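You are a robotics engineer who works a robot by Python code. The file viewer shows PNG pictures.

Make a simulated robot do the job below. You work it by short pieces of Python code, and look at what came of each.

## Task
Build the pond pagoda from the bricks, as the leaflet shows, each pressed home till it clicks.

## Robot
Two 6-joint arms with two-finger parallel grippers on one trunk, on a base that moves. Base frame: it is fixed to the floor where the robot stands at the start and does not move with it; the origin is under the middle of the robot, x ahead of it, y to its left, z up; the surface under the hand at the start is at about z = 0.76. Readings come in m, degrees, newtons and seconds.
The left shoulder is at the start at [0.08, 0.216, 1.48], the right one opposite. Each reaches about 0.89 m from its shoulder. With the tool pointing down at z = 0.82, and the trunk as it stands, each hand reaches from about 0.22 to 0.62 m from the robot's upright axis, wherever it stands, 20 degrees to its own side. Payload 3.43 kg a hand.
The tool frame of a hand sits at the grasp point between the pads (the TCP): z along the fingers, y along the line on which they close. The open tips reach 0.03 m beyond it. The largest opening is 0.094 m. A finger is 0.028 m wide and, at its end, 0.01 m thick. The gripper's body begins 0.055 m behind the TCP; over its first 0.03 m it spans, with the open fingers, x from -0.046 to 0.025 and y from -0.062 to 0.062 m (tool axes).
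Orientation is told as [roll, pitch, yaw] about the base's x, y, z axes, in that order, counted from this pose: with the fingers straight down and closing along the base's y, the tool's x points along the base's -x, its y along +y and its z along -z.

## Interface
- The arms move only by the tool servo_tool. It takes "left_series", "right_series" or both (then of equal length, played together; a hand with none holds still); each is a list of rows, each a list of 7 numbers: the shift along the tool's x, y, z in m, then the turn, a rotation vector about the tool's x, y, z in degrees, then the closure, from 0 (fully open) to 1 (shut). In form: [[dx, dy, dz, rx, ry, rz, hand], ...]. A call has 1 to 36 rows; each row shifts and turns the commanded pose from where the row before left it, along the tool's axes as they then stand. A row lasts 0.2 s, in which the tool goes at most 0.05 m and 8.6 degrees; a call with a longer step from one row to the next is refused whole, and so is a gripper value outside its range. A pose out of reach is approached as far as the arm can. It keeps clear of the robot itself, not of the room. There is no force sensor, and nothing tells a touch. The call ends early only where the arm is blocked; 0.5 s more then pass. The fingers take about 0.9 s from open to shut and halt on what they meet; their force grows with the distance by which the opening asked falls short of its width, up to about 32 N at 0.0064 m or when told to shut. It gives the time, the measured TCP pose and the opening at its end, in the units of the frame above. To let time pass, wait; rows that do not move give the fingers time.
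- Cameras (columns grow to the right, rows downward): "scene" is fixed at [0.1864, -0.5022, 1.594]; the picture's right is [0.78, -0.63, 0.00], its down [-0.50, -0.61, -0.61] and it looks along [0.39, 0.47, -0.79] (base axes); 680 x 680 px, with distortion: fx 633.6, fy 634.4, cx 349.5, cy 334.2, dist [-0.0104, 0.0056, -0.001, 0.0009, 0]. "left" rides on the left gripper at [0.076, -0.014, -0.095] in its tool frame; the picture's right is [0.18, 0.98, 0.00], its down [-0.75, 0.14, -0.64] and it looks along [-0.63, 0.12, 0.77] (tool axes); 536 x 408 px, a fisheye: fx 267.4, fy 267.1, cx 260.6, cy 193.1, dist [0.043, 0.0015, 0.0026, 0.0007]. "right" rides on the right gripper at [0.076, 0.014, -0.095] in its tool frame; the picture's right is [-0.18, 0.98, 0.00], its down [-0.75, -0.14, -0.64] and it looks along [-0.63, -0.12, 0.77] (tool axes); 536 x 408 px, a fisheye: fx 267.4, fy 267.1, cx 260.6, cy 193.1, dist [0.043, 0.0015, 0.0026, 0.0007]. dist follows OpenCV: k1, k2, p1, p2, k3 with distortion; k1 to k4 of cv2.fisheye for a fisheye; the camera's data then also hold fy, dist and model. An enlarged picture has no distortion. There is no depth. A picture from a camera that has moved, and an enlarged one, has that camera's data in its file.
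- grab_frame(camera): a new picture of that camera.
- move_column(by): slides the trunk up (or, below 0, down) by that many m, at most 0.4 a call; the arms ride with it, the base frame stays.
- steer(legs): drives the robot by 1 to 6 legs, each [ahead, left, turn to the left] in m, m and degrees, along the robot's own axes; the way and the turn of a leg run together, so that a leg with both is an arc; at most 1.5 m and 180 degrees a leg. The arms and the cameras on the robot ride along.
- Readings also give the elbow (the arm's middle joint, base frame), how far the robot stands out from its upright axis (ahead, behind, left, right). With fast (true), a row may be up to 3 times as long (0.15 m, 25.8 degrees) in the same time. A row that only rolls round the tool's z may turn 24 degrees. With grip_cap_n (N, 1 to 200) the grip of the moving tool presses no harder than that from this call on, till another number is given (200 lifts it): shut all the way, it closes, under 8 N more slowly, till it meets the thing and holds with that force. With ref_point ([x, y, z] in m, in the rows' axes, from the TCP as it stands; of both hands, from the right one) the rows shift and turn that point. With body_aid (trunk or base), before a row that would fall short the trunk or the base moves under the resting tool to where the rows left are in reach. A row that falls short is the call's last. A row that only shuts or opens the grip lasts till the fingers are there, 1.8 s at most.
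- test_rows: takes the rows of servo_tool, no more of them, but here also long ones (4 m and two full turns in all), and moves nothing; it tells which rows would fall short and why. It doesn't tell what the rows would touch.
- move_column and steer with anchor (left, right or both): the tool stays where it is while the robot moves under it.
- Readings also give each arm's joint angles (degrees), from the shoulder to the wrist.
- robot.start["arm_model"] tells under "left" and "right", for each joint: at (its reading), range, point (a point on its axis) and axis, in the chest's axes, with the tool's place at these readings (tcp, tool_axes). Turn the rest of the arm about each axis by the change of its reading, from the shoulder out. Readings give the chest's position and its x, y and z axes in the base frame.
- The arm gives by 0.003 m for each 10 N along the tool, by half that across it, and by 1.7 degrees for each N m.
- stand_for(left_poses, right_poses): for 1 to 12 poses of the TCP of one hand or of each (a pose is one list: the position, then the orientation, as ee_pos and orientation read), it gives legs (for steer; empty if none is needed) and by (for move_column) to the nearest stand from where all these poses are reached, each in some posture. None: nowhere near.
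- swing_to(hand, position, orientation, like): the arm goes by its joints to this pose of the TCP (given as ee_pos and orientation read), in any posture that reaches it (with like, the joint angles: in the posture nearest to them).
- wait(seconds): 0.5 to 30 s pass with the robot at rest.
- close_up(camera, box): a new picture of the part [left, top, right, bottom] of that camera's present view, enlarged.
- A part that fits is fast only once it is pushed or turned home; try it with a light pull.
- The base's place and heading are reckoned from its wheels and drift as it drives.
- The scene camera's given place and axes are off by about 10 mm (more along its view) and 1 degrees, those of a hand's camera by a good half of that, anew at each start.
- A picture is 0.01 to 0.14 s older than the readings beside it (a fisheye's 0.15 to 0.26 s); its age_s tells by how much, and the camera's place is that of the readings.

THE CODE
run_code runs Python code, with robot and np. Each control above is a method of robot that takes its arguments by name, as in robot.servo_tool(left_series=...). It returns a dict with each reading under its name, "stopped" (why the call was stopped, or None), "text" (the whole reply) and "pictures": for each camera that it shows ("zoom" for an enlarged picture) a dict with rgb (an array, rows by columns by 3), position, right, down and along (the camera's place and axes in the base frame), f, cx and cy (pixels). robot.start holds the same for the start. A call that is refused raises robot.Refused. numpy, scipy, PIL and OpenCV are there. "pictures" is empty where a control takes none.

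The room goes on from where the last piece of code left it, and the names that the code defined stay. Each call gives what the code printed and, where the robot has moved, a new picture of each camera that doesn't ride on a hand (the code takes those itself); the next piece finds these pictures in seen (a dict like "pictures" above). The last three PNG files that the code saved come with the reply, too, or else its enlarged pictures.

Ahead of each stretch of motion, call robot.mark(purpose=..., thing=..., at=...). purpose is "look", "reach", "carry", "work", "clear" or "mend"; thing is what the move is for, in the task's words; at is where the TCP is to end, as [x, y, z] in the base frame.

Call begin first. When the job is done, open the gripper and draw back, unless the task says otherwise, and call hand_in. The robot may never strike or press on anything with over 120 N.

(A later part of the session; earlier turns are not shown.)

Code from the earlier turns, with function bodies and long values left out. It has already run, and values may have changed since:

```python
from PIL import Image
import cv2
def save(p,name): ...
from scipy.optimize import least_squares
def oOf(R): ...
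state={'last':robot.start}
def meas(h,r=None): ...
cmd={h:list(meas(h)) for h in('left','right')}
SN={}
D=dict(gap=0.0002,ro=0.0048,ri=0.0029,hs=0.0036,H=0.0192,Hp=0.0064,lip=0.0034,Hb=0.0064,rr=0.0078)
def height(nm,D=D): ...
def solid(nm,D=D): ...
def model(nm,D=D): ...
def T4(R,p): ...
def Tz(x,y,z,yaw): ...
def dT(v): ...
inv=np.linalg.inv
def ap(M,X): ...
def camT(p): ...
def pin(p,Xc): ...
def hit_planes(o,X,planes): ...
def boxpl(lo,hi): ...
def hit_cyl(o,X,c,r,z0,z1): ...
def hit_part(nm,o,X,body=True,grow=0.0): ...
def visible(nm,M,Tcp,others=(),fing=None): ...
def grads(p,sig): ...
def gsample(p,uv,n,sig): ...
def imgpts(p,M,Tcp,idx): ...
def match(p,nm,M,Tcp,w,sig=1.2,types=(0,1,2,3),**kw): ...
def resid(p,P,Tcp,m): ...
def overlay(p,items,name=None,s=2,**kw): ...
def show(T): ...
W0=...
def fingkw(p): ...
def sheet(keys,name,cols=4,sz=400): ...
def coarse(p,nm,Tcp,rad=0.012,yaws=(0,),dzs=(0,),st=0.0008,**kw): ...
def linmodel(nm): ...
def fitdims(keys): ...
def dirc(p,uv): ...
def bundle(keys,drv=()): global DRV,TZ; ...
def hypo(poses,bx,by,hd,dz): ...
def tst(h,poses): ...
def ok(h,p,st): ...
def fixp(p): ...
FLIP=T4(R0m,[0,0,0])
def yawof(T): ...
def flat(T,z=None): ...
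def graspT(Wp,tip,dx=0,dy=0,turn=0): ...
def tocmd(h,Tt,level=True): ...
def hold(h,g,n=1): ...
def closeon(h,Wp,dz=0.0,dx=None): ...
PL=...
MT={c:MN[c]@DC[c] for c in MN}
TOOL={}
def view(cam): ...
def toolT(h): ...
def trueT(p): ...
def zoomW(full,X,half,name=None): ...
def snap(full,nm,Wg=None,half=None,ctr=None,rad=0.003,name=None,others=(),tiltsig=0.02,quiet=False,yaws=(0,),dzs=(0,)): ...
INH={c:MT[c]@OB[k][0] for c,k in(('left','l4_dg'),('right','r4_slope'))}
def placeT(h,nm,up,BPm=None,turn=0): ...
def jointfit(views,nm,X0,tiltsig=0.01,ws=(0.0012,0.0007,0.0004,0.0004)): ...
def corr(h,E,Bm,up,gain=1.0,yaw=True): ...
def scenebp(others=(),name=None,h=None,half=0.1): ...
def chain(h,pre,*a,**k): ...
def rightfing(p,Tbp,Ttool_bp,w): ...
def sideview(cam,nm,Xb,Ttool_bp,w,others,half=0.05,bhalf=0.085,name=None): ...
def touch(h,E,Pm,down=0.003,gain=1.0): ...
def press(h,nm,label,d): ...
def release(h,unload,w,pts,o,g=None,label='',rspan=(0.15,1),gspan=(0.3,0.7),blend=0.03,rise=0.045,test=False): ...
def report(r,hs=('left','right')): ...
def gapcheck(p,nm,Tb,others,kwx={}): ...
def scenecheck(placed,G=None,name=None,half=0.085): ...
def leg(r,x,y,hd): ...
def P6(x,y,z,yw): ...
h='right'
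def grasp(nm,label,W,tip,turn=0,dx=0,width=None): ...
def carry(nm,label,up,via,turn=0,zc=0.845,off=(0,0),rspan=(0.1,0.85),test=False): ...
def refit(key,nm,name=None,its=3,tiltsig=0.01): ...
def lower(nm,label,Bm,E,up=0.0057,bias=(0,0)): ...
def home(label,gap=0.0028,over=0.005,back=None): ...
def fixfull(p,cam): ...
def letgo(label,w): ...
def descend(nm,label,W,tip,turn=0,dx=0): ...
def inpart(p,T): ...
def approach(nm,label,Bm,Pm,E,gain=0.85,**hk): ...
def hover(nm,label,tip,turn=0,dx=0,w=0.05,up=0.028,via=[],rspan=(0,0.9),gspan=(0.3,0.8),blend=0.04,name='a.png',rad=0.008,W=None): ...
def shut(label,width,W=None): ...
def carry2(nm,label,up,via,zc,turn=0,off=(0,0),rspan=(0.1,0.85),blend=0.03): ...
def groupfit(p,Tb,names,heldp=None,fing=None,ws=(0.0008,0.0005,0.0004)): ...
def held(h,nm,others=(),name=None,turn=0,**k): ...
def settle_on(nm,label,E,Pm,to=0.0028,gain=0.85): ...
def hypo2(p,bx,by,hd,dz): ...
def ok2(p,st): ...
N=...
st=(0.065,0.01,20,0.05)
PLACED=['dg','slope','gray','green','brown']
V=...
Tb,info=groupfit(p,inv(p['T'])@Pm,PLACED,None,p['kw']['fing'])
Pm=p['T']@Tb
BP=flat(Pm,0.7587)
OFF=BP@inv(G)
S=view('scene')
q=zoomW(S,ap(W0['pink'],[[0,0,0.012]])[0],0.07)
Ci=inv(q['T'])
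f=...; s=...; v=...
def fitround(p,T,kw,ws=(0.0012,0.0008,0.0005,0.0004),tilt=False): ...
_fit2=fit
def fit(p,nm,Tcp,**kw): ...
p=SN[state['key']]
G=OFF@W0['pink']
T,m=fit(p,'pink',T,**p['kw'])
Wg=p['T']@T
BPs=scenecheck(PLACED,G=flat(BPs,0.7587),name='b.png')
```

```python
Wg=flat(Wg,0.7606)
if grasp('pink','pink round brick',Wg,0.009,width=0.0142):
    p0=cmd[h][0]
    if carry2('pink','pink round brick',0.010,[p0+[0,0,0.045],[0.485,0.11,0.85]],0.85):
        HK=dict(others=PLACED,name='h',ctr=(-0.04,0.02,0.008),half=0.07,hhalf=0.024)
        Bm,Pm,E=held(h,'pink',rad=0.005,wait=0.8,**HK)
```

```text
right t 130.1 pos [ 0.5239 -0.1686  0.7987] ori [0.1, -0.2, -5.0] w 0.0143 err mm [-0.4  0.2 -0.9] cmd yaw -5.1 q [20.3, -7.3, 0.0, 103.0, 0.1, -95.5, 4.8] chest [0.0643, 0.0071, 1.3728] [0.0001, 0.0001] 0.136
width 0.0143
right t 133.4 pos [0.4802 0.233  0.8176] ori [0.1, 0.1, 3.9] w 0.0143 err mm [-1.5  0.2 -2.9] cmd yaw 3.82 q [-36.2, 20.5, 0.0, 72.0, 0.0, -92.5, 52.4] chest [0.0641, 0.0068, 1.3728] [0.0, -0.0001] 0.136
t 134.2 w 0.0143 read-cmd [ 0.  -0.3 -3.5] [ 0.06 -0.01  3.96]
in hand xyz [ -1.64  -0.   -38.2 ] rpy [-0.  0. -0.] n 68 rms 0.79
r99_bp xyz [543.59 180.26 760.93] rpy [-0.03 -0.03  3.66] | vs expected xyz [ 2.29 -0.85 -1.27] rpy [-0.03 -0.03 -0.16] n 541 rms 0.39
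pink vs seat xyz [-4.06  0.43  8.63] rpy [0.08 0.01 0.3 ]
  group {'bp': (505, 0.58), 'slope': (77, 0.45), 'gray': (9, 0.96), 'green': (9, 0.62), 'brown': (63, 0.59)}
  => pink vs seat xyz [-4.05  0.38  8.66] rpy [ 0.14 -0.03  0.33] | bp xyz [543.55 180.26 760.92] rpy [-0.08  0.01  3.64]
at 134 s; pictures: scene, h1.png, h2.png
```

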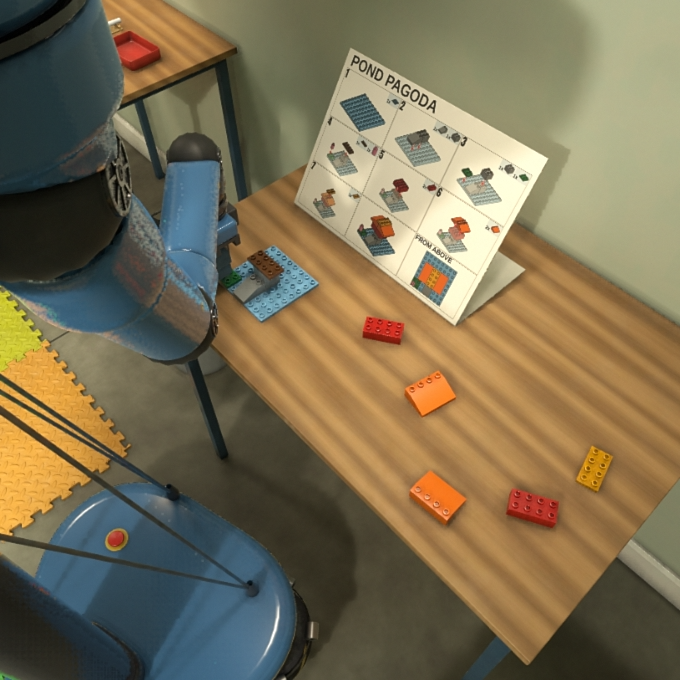

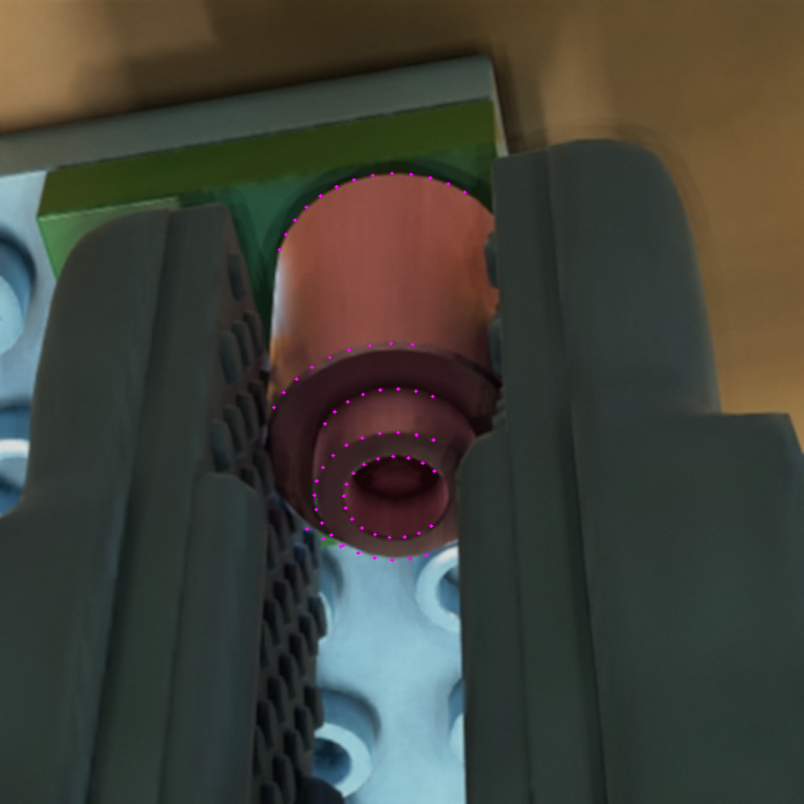

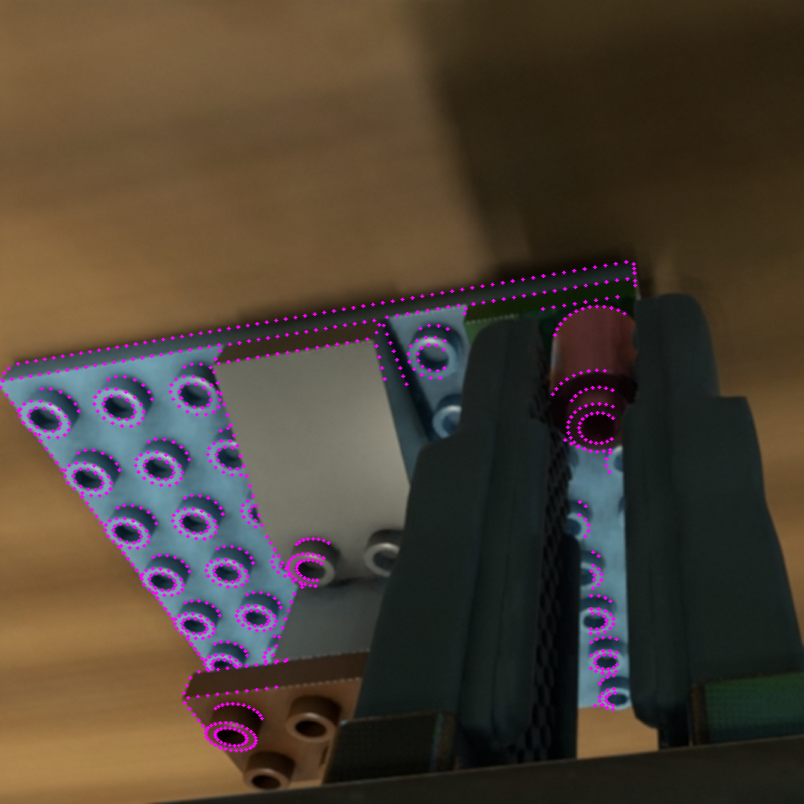

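```python
V=state['V']; q=zoomW(V,ap(Bm,[[0,0,0.011]])[0],0.0165); Ci=inv(q['T']); fg=(Ci@TOOL[h],0.0175); T0=Ci@Bm
M=model('pink')
for tilt in(False,True):
    T,m=fitround(q,T0,dict(fing=fg),tilt=tilt); print(show(FLIP@MT[h]@T),len(m['idx']),m['rms'])
    r_=resid(q,M[0],T,m); print({t:(round(float(np.median(r_[M[4][m['idx']]==t])),2),int((M[4][m['idx']]==t).sum())) for t in range(5)})
qq=dict(q); qq['rgb']=(255*(q['rgb']/255.)**0.5).astype(np.uint8); im=overlay(qq,[('pink',T)],None,s=2,fing=fg)
for u in m['uv']: cv2.circle(im,(int(round(((u[0]+.5)*2-.5)*4)),int(round(((u[1]+.5)*2-.5)*4))),7,(0,255,255),-1,cv2.LINE_AA,2)
Image.fromarray(im).save('a.png')
p=SN['r97_pink']
for tilt in(False,True):
    T,m=fitround(p,inv(p['T'])@flat(Wg,0.7611),p['kw'],tilt=tilt); print('hover',show(p['T']@T),m['rms'])
zoomW(view('scene'),[0.48,0.233,0.79],0.05,name='b.png');
```

```text
xyz [ -1.54   0.02 -38.34] rpy [0. 0. 0.] 93 0.978759345434037
{0: (-1.07, 23), 1: (0.11, 15), 2: (0.43, 24), 3: (-0.44, 21), 4: (-0.17, 10)}
xyz [ -1.13  -0.06 -39.09] rpy [-0.05  0.33 -0.  ] 92 0.749306667130551
{0: (-0.11, 22), 1: (0.07, 15), 2: (0.15, 24), 3: (-0.44, 21), 4: (-0.21, 10)}
hover xyz [ 524.34 -168.81  761.25] rpy [-0.    0.   -4.99] 0.5914460480700877
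hover xyz [ 524.26 -168.83  761.47] rpy [-0.17 -0.2  -4.99] 0.6682508103740206
at 134 s; pictures: a.png, b.png
```

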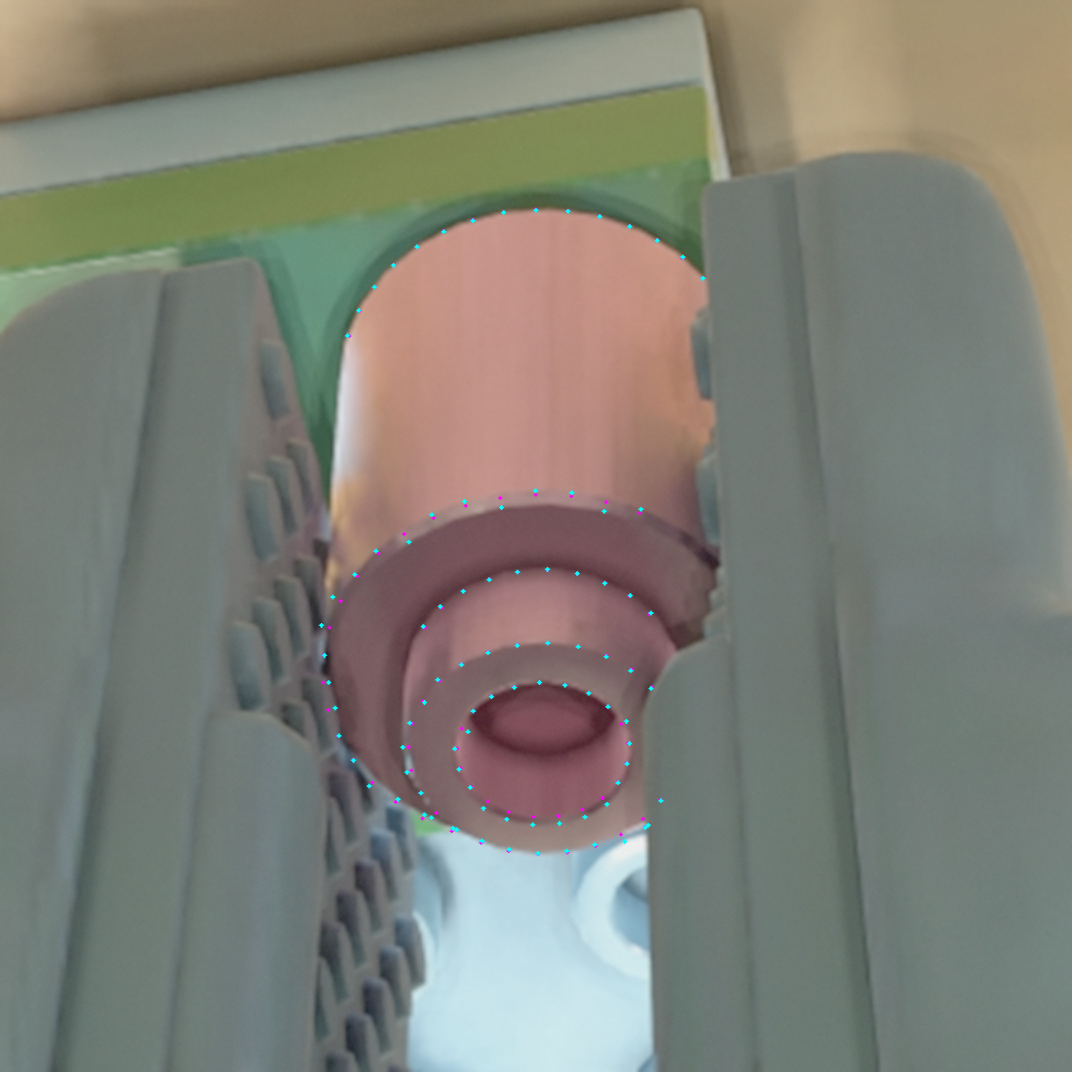

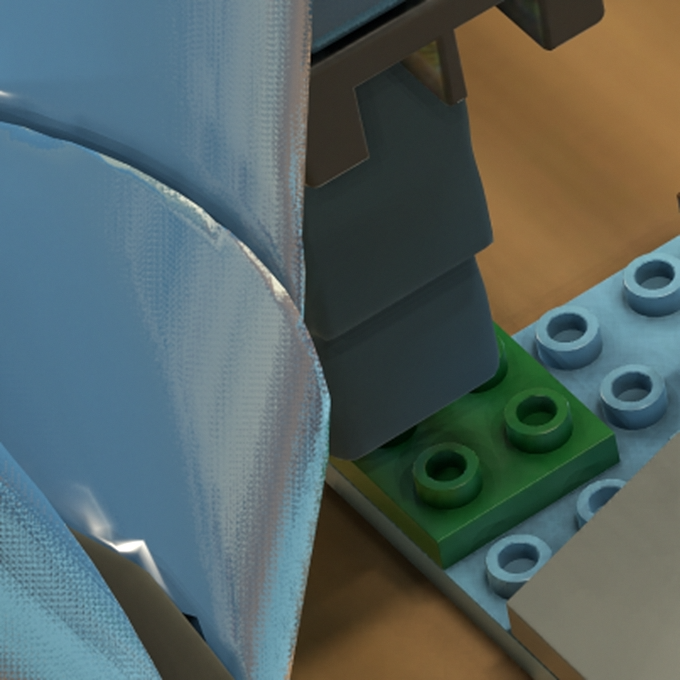

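```python
import inspect
INH[h]=FLIP@Tz(-0.0012,0,-0.039,0); HK['fixed']=True
Bm,Pm,E=held(h,'pink',wait=0,**HK)
```

```text
t 134.2 w 0.0143 read-cmd [ 0.  -0.3 -3.5] [ 0.06 -0.01  3.96]
in hand xyz [ -1.56  -0.   -38.28] rpy [-0.  0. -0.] n 68 rms 0.71
r101_bp xyz [543.6  180.25 760.92] rpy [-0.02 -0.03  3.66] | vs expected xyz [ 2.3  -0.86 -1.27] rpy [-0.02 -0.03 -0.15] n 534 rms 0.38
pink vs seat xyz [-3.62  0.45  7.83] rpy [0.08 0.02 0.3 ]
  group {'bp': (504, 0.58), 'slope': (78, 0.46), 'gray': (9, 0.98), 'green': (10, 0.62), 'brown': (63, 0.59)}
  => pink vs seat xyz [-3.61  0.4   7.86] rpy [ 0.14 -0.02  0.32] | bp xyz [543.55 180.25 760.91] rpy [-0.08  0.01  3.64]
at 134 s; pictures: h1.png, h2.png
```

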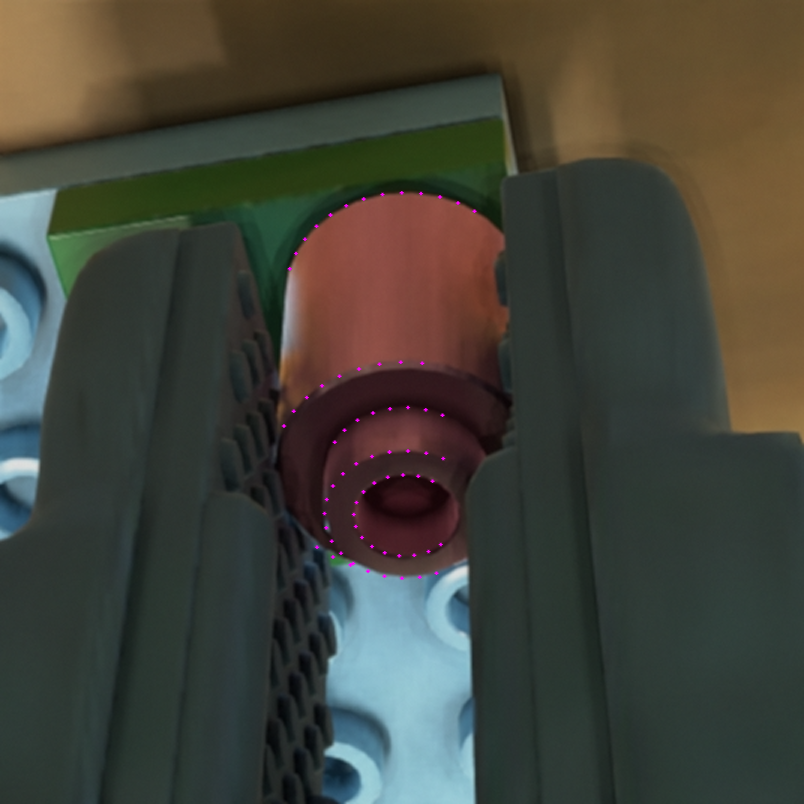

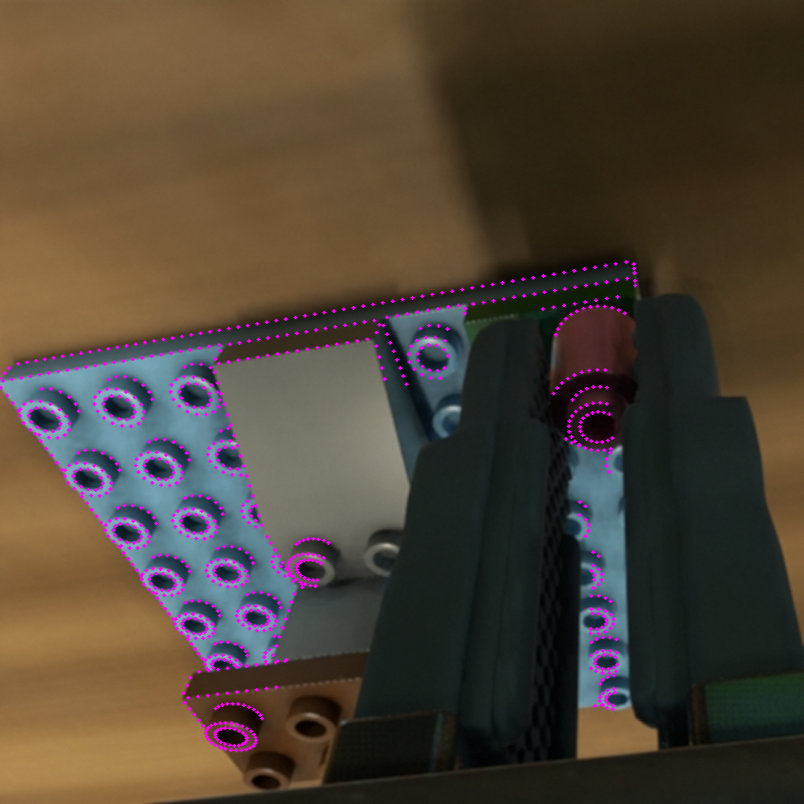

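```python
res=approach('pink','pink round brick',Bm,Pm,E,gain=0.95,**HK)
Bm,Pm,E=res
```

```text
right t 134.8 pos [0.4846 0.2337 0.8165] ori [0.0, -0.1, 3.4] w 0.0143 err mm [-0.5  1.  -1.8] cmd yaw 3.5 q [-35.8, 21.1, 0.0, 71.0, 0.0, -92.0, 52.6] chest [0.0644, 0.0073, 1.3728] [0.0003, 0.0002] 0.136
t 135.4 w 0.0143 read-cmd [-0.3 -1.2 -2.4] [0.07 0.06 3.48]
in hand xyz [ -1.64   0.01 -38.18] rpy [-0.  0.  0.] n 69 rms 0.78
r103_bp xyz [542.85 179.44 760.19] rpy [-0.    0.01  3.7 ] | vs expected xyz [ 1.1  -2.56 -0.94] rpy [-0.    0.01 -0.12] n 543 rms 0.36
pink vs seat xyz [0.57 0.88 6.34] rpy [ 0.07  0.05 -0.22]
  group {'bp': (499, 0.57), 'slope': (92, 0.49), 'gray': (9, 1.02), 'green': (24, 0.34), 'brown': (66, 0.68)}
  => pink vs seat xyz [0.54 0.84 6.36] rpy [ 0.12 -0.   -0.18] | bp xyz [542.83 179.42 760.17] rpy [-0.05  0.06  3.66]
right t 136.5 pos [0.4848 0.2325 0.814 ] ori [0.0, -0.1, 3.4] w 0.0143 err mm [ 0.1  0.6 -0.8] cmd yaw 3.5 q [-35.7, 20.8, 0.0, 70.8, 0.0, -91.6, 52.4] chest [0.0642, 0.0072, 1.3728] [0.0001, 0.0002] 0.136
t 137.1 w 0.0143 read-cmd [-0.4  0.1 -0.8] [0.14 0.02 3.46]
in hand xyz [ -1.6    0.03 -38.22] rpy [-0.  0.  0.] n 66 rms 0.9
r105_bp xyz [543.06 179.71 759.46] rpy [ 0.04 -0.01  3.79] | vs expected xyz [ 1.28 -0.95 -0.08] rpy [ 0.04 -0.01 -0.03] n 543 rms 0.36
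pink vs seat xyz [0.01 0.05 3.5 ] rpy [ 0.1   0.03 -0.33]
  group {'bp': (503, 0.57), 'slope': (88, 0.51), 'gray': (10, 1.02), 'green': (12, 0.89), 'brown': (50, 0.65)}
  => pink vs seat xyz [-0.03  0.09  3.58] rpy [ 0.14  0.   -0.31] | bp xyz [543.08 179.66 759.38] rpy [0.   0.01 3.77]
at 137 s; pictures: scene, h1.png, h2.png
```

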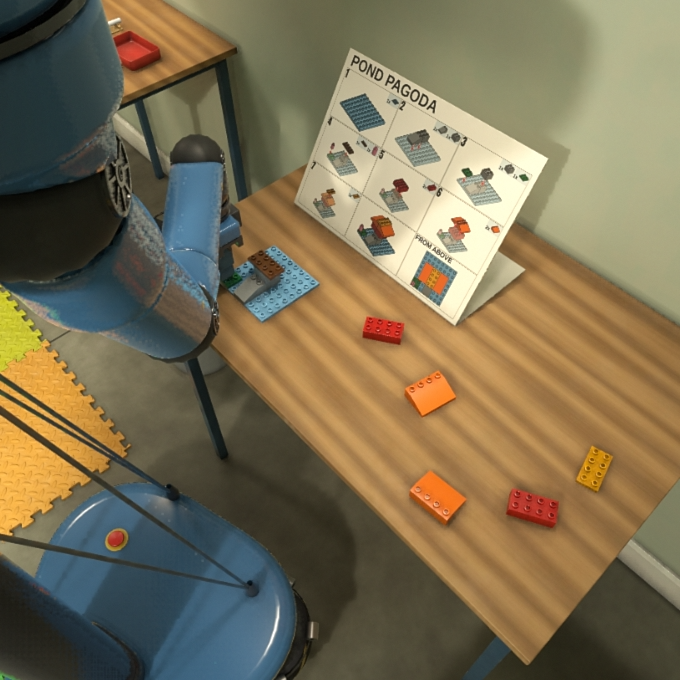

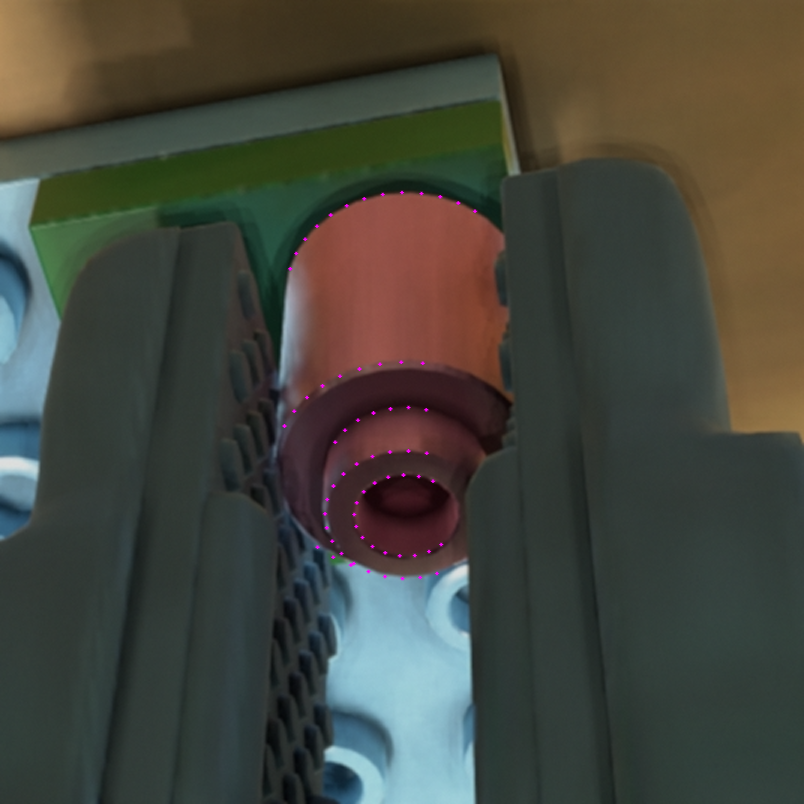

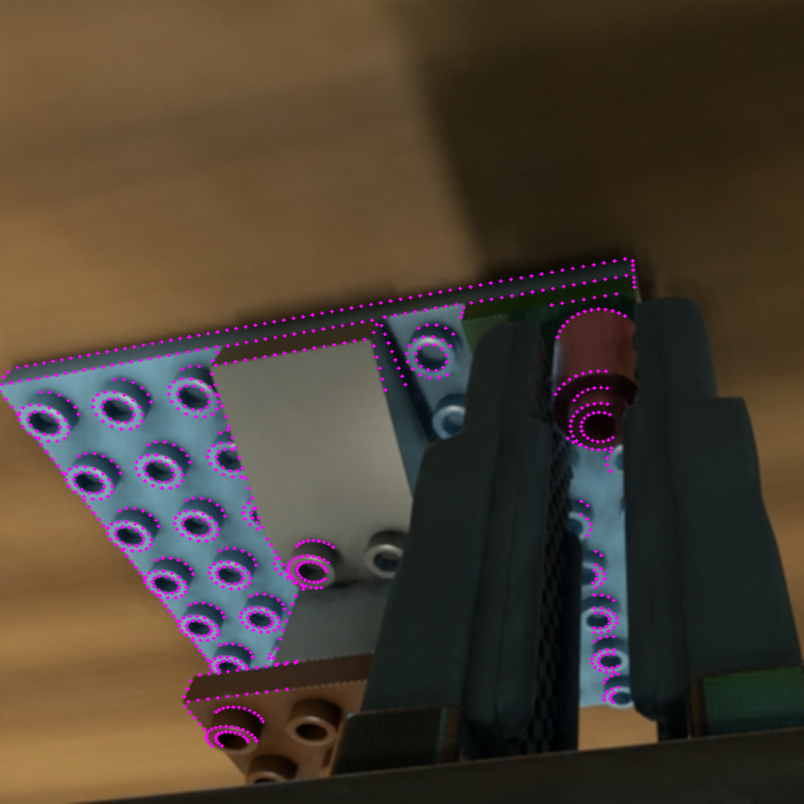

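```python
L=view('left'); p=zoomW(L,Bm[:3,3]+[0,0,0.002],0.03); save(p,'l.png'); print(p['T'][:3,3])
```

```text
[0.294  0.4646 1.0021]
at 137 s; pictures: l.png
```

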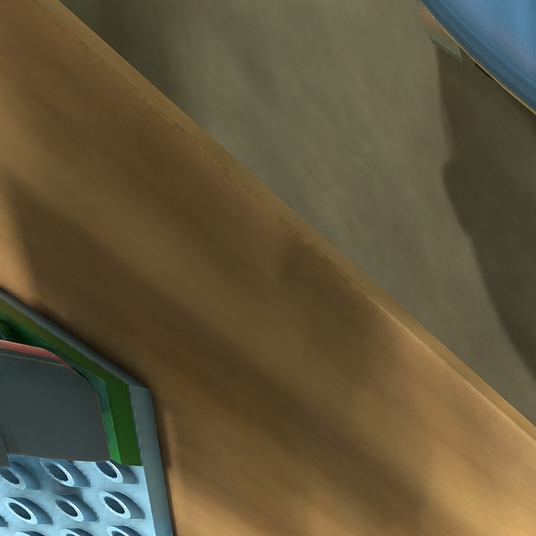

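```python
ok=home('pink round brick',gap=0.003,over=0.0045)
Bm,Pm,E=held(h,'pink',**HK)
```

```text
right t 138.8 pos [0.485  0.2315 0.8117] ori [0.0, 0.1, 3.5] w 0.0143 err mm [ 0.3 -0.4 -0.1] cmd yaw 3.5 q [-35.7, 20.9, 0.0, 70.2, 0.0, -91.1, 52.4] chest [0.0645, 0.0073, 1.3727] [0.0003, 0.0002] 0.136
t 139.4 w 0.0143 read-cmd [ 0.  -1.7 -2. ] [ 0.02 -0.01  3.42]
in hand xyz [ -1.62   0.04 -38.14] rpy [ 0.  0. -0.] n 65 rms 0.8
r107_bp xyz [543.15 179.64 759.79] rpy [0.05 0.09 3.87] | vs expected xyz [ 1.7  -2.81 -0.89] rpy [0.05 0.09 0.06] n 534 rms 0.37
pink vs seat xyz [0.01 0.14 0.05] rpy [-0.04 -0.1  -0.46]
  group {'bp': (491, 0.58), 'slope': (85, 0.43), 'gray': (10, 1.09), 'green': (9, 1.25), 'brown': (26, 0.41)}
  => pink vs seat xyz [-0.08  0.14  0.25] rpy [ 0.07 -0.14 -0.4 ] | bp xyz [543.18 179.56 759.65] rpy [-0.05  0.13  3.82]
at 139 s; pictures: scene, h1.png, h2.png
```

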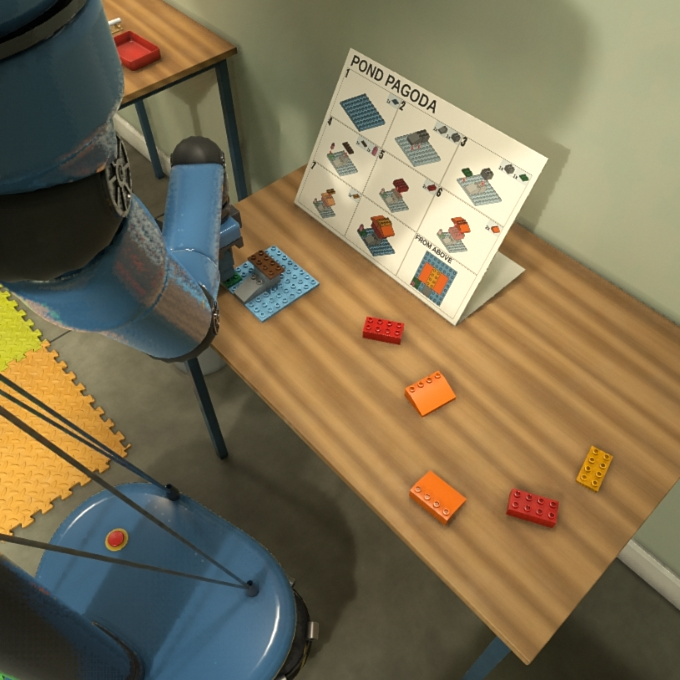

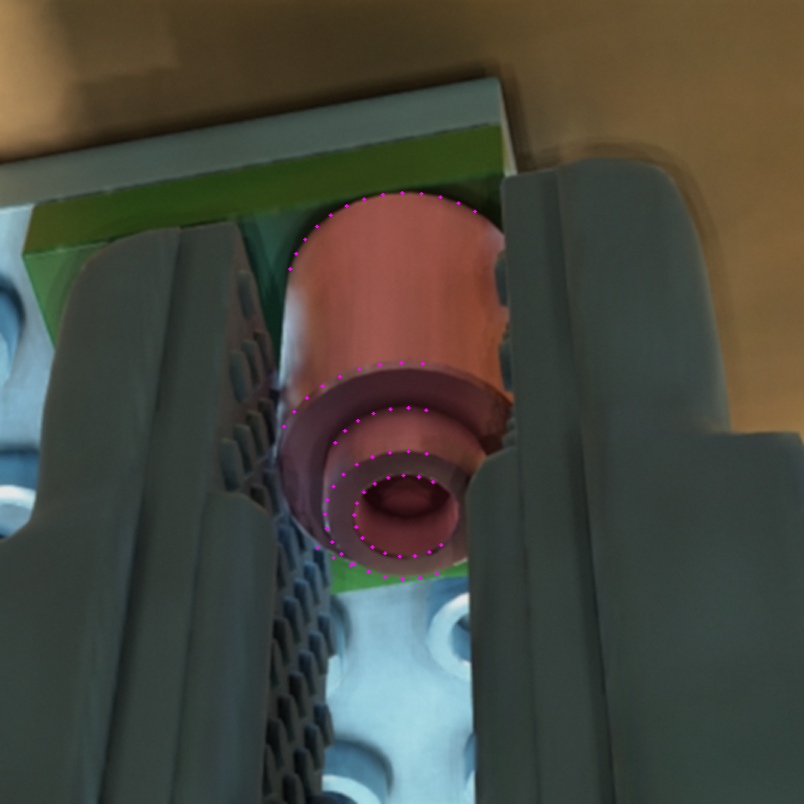

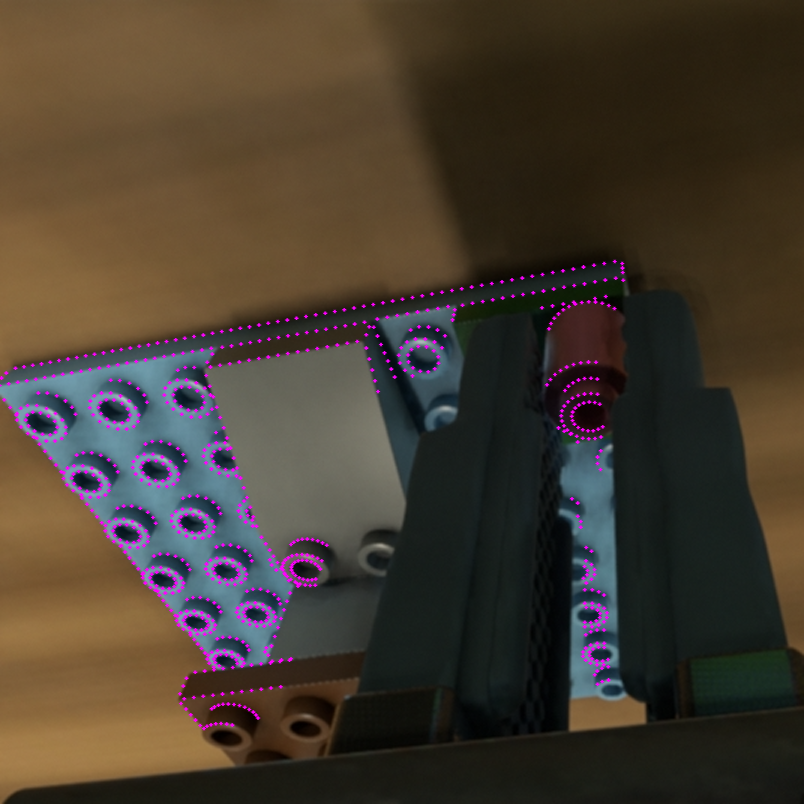

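```python
ok=letgo('pink round brick',0.032)
print(ok)
if ok:
    PLACED.append('pink')
    p0=cmd[h][0].copy()
    W=hover('rA','red brick',0.006,turn=90,w=0.086,up=0.028,via=[[p0[0],p0[1],0.878],[0.575,0.075,0.878]],rspan=(0.2,0.9),gspan=(0.3,0.8),blend=0.03)
    print(show(W)); print(show(OFF@W0['rA']))
```

```text
right t 139.9 pos [0.4853 0.2316 0.8117] ori [0.0, -0.1, 3.4] w 0.0324 err mm [ 0.6 -0.3 -0.1] cmd yaw 3.5 q [-35.7, 21.0, 0.0, 70.1, 0.0, -91.0, 52.4] chest [0.0643, 0.0072, 1.3728] [0.0002, 0.0002] 0.136
True
right t 142.8 pos [ 0.629  -0.0316  0.8232] ori [0.0, -0.2, 37.9] w 0.0856 err mm [ 0.9 -0.4  0.7] cmd yaw 37.84 q [1.9, 12.7, 0.0, 83.9, 0.1, -96.4, -19.7] chest [0.0642, 0.0072, 1.3728] [0.0001, 0.0001] 0.136
read-cmd [ 0.4 -0.1 -0.5] [-0.03 -0.22 37.95]
r108_rA xyz [628.69 -32.5  759.37] rpy [ -0.13  -0.   -52.28] | vs expected xyz [ 1.4  -0.35  0.82] rpy [-0.13 -0.   -0.12] n 515 rms 0.32
xyz [628.69 -32.5  759.37] rpy [ -0.13  -0.   -52.28]
xyz [628.11 -31.18 758.54] rpy [  0.     0.   -52.16]
at 143 s; pictures: scene, a.png
```

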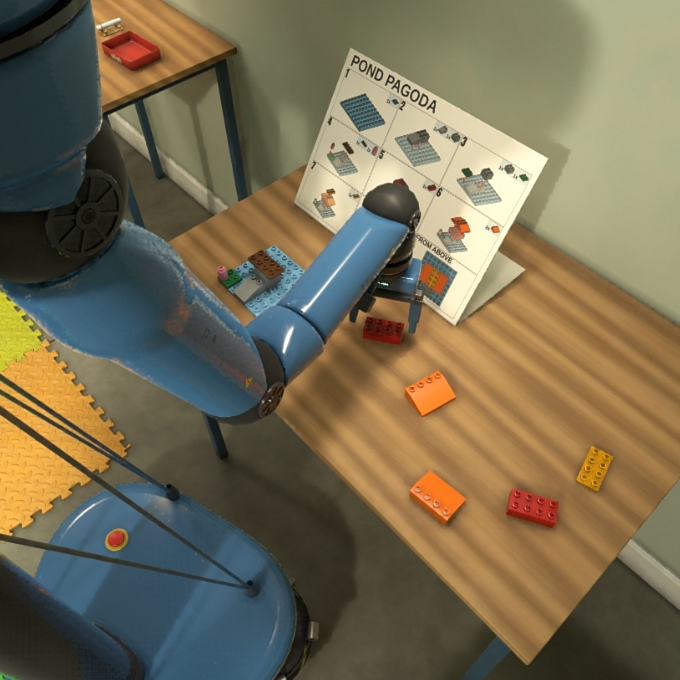

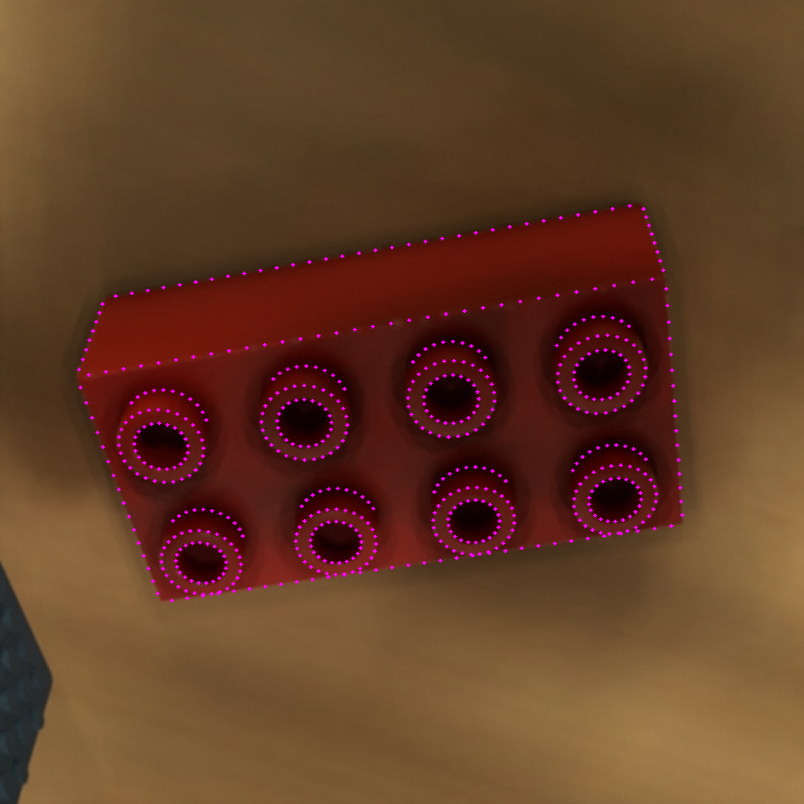

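```python
Gs=scenecheck(PLACED,G=flat(BPs,0.7587),name='s.png')
print(show(BP)); print({k:show(v) for k,v in PL.items()})
```

```text
scene bp xyz [542.37 178.76 758.89] rpy [0.04 0.02 4.03] 1032 0.28
  dg gap -0.01 mm tilt [-0.28 -0.07] n 22 rms 0.41
  slope gap 0.09 mm tilt [ 0.54 -0.07] n 225 rms 0.42
  gray gap 0.46 mm tilt [ 0.54 -0.06] n 30 rms 0.41
  green gap 0.10 mm tilt [-0.11 -0.22] n 225 rms 0.31
  brown gap 0.09 mm tilt [-0.25  0.08] n 529 rms 0.32
  pink gap 0.24 mm tilt [ 0.59 -0.16] n 71 rms 0.32
xyz [541.28 180.68 758.7 ] rpy [0.   0.   3.82]
{'dg': 'xyz [0.  0.  6.4] rpy [0. 0. 0.]', 'slope': 'xyz [-40.    0.    6.4] rpy [0. 0. 0.]', 'gray': 'xyz [ 0.   0.  25.6] rpy [0. 0. 0.]', 'green': 'xyz [-48.   48.    6.4] rpy [0. 0. 0.]', 'pink': 'xyz [-56.   56.   12.8] rpy [0. 0. 0.]', 'brown': 'xyz [ 0.   0.  44.8] rpy [ 0.  0. 90.]', 'rA': 'xyz [ 0.  16.  51.2] rpy [0. 0. 0.]', 'rB': 'xyz [  0.  -16.   51.2] rpy [0. 0. 0.]', 'oA': 'xyz [ 0.  24.  70.4] rpy [  0.   0. -90.]', 'oB': 'xyz [  0.  -24.   70.4] rpy [ 0.  0. 90.]', 'yel': 'xyz [ 0.   0.  89.6] rpy [0. 0. 0.]'}
at 143 s; pictures: s.png
```

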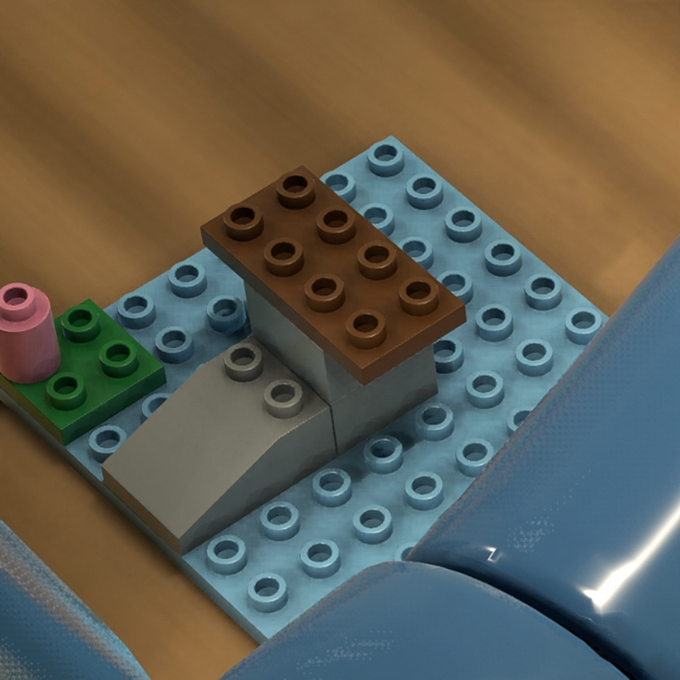

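```python
BPs=Gs.copy(); BP=Tz(0.5421,0.1801,0.7587,3.95); print(show(BP))
ok=grasp('rA','red brick',W,0.006,turn=90,width=0.063)
if ok:
    p0=cmd[h][0].copy()
    ok=carry2('rA','red brick',0.009,via=[[p0[0]-0.005,p0[1]+0.01,0.872]],zc=0.876,turn=0,rspan=(0.1,0.85),blend=0.03)
    print(ok, oOf(cmd[h][1]))
    if ok:
        HK=dict(others=PLACED,name='h',ctr=(0,-0.02,0.02),half=0.09)
        Bm,Pm,E=held(h,'rA',**HK)
```

```text
xyz [542.1 180.1 758.7] rpy [0.   0.   3.95]
right t 145.5 pos [ 0.6292 -0.0316  0.7937] ori [0.0, -0.3, 37.6] w 0.063 err mm [ 0.5  0.9 -1.7] cmd yaw 37.61 q [2.0, 12.9, 0.0, 78.4, 0.1, -91.1, -19.3] chest [0.0643, 0.0071, 1.3728] [0.0002, 0.0001] 0.136
width 0.063
right t 148.5 pos [0.5398 0.1965 0.8531] ori [-0.1, -0.1, 94.0] w 0.063 err mm [-1.2  0.4 -1.8] cmd yaw 93.95 q [-28.0, 21.8, 0.0, 76.3, 0.1, -98.0, -45.9] chest [0.0644, 0.0068, 1.3728] [0.0002, -0.0001] 0.136
True [ 0.    0.   93.95]
t 149.1 w 0.063 read-cmd [-1.2 -1.1 -3. ] [-0.03 -0.2  94.02]
in hand xyz [ -0.04   0.07 -34.02] rpy [ -0.07   0.27 -89.93] n 480 rms 0.49
r110_bp xyz [543.61 178.67 760.59] rpy [ 0.16 -0.02  3.87] | vs expected xyz [ 0.12 -2.58 -1.14] rpy [ 0.16 -0.02 -0.08] n 986 rms 0.32
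rA vs seat xyz [-1.47  1.77  9.05] rpy [-0.03  0.26  0.21]
  group {'bp': (988, 0.32), 'slope': (179, 0.49), 'green': (11, 0.55), 'brown': (247, 0.45)}
  => rA vs seat xyz [-1.43  1.78  9.07] rpy [-0.01  0.32  0.22] | bp xyz [543.63 178.64 760.57] rpy [ 0.14 -0.08  3.86]
at 149 s; pictures: scene, h1.png, h2.png
```

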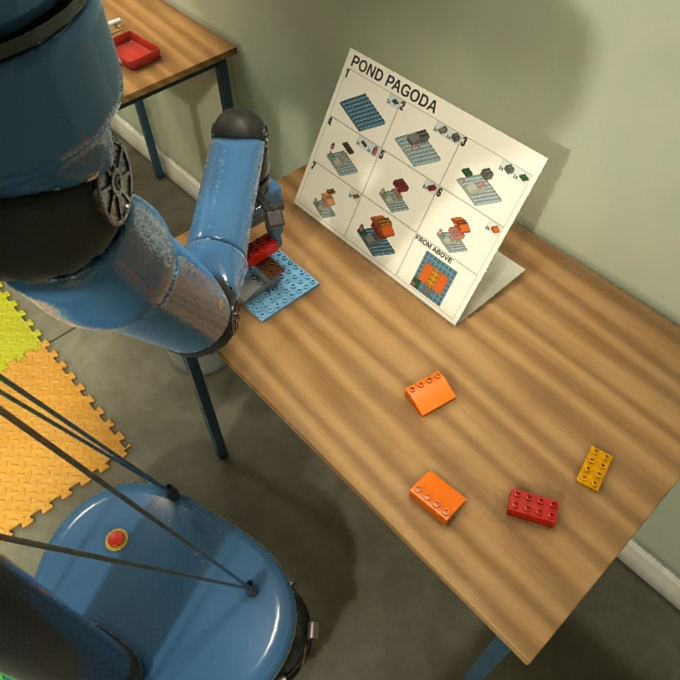

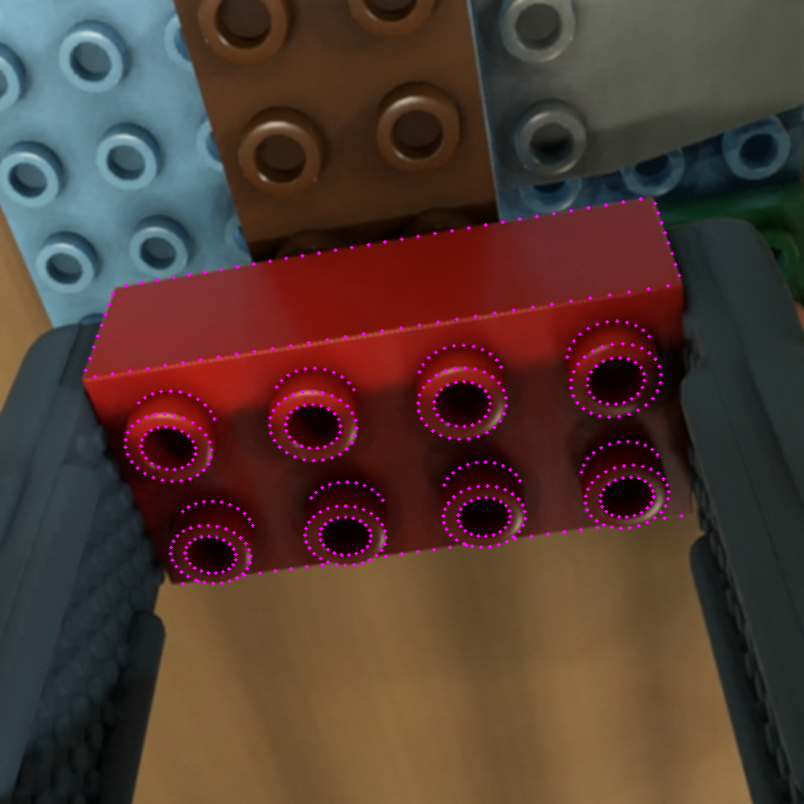

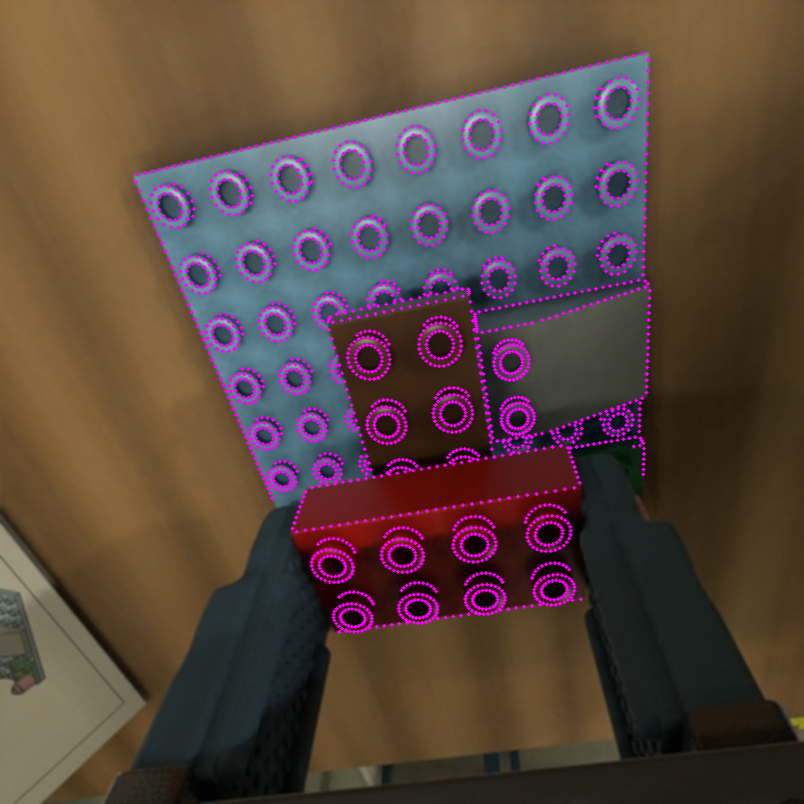

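```python
INH[h]=inv(TOOL[h])@Bm; HK['fixed']=True
res=approach('rA','red brick',Bm,Pm,E,**HK)
Bm,Pm,E=res
```

```text
right t 149.9 pos [0.5426 0.1949 0.8491] ori [-0.1, -0.1, 94.0] w 0.063 err mm [ 0.3  0.3 -2.4] cmd yaw 93.73 q [-27.7, 21.7, 0.0, 75.9, 0.1, -97.4, -46.2] chest [0.0643, 0.0072, 1.3728] [0.0002, 0.0002] 0.136
t 150.5 w 0.063 read-cmd [-0.6 -1.7 -2. ] [-0.09 -0.15 93.97]
in hand xyz [ -0.05   0.04 -34.13] rpy [ -0.06   0.28 -89.91] n 482 rms 0.47
r112_bp xyz [543.37 179.93 761.01] rpy [ 0.05 -0.09  3.83] | vs expected xyz [ 0.57 -1.9   0.3 ] rpy [ 0.05 -0.09 -0.12] n 960 rms 0.29
rA vs seat xyz [-0.01 -1.17  5.28] rpy [0.02 0.27 0.21]
  group {'bp': (947, 0.32), 'slope': (146, 0.48), 'green': (10, 0.54), 'brown': (233, 0.45)}
  => rA vs seat xyz [ 0.03 -1.1   5.28] rpy [-0.04  0.32  0.21] | bp xyz [543.38 179.93 760.99] rpy [ 0.11 -0.14  3.83]
right t 151.3 pos [0.5421 0.1946 0.8482] ori [-0.2, -0.1, 94.0] w 0.063 err mm [-0.1 -1.  -0.8] cmd yaw 93.73 q [-27.8, 21.7, 0.0, 75.6, 0.1, -97.2, -46.1] chest [0.0643, 0.0072, 1.3728] [0.0001, 0.0002] 0.136
t 151.9 w 0.063 read-cmd [-0.7 -2.9 -1.1] [-0.17 -0.19 94.08]
in hand xyz [ -0.05   0.06 -34.1 ] rpy [ -0.03   0.32 -89.88] n 481 rms 0.49
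r114_bp xyz [543.76 180.18 759.69] rpy [ 0.05 -0.2   3.92] | vs expected xyz [ 0.77 -2.91 -0.16] rpy [ 0.05 -0.2  -0.03] n 959 rms 0.3
rA vs seat xyz [-0.25 -0.44  4.12] rpy [0.08 0.3  0.22]
  group {'bp': (942, 0.33), 'slope': (144, 0.54), 'green': (10, 0.49), 'brown': (236, 0.44)}
  => rA vs seat xyz [-0.22 -0.41  4.13] rpy [0.07 0.34 0.21] | bp xyz [543.76 180.16 759.68] rpy [ 0.05 -0.24  3.93]
at 152 s; pictures: scene, h1.png, h2.png
```

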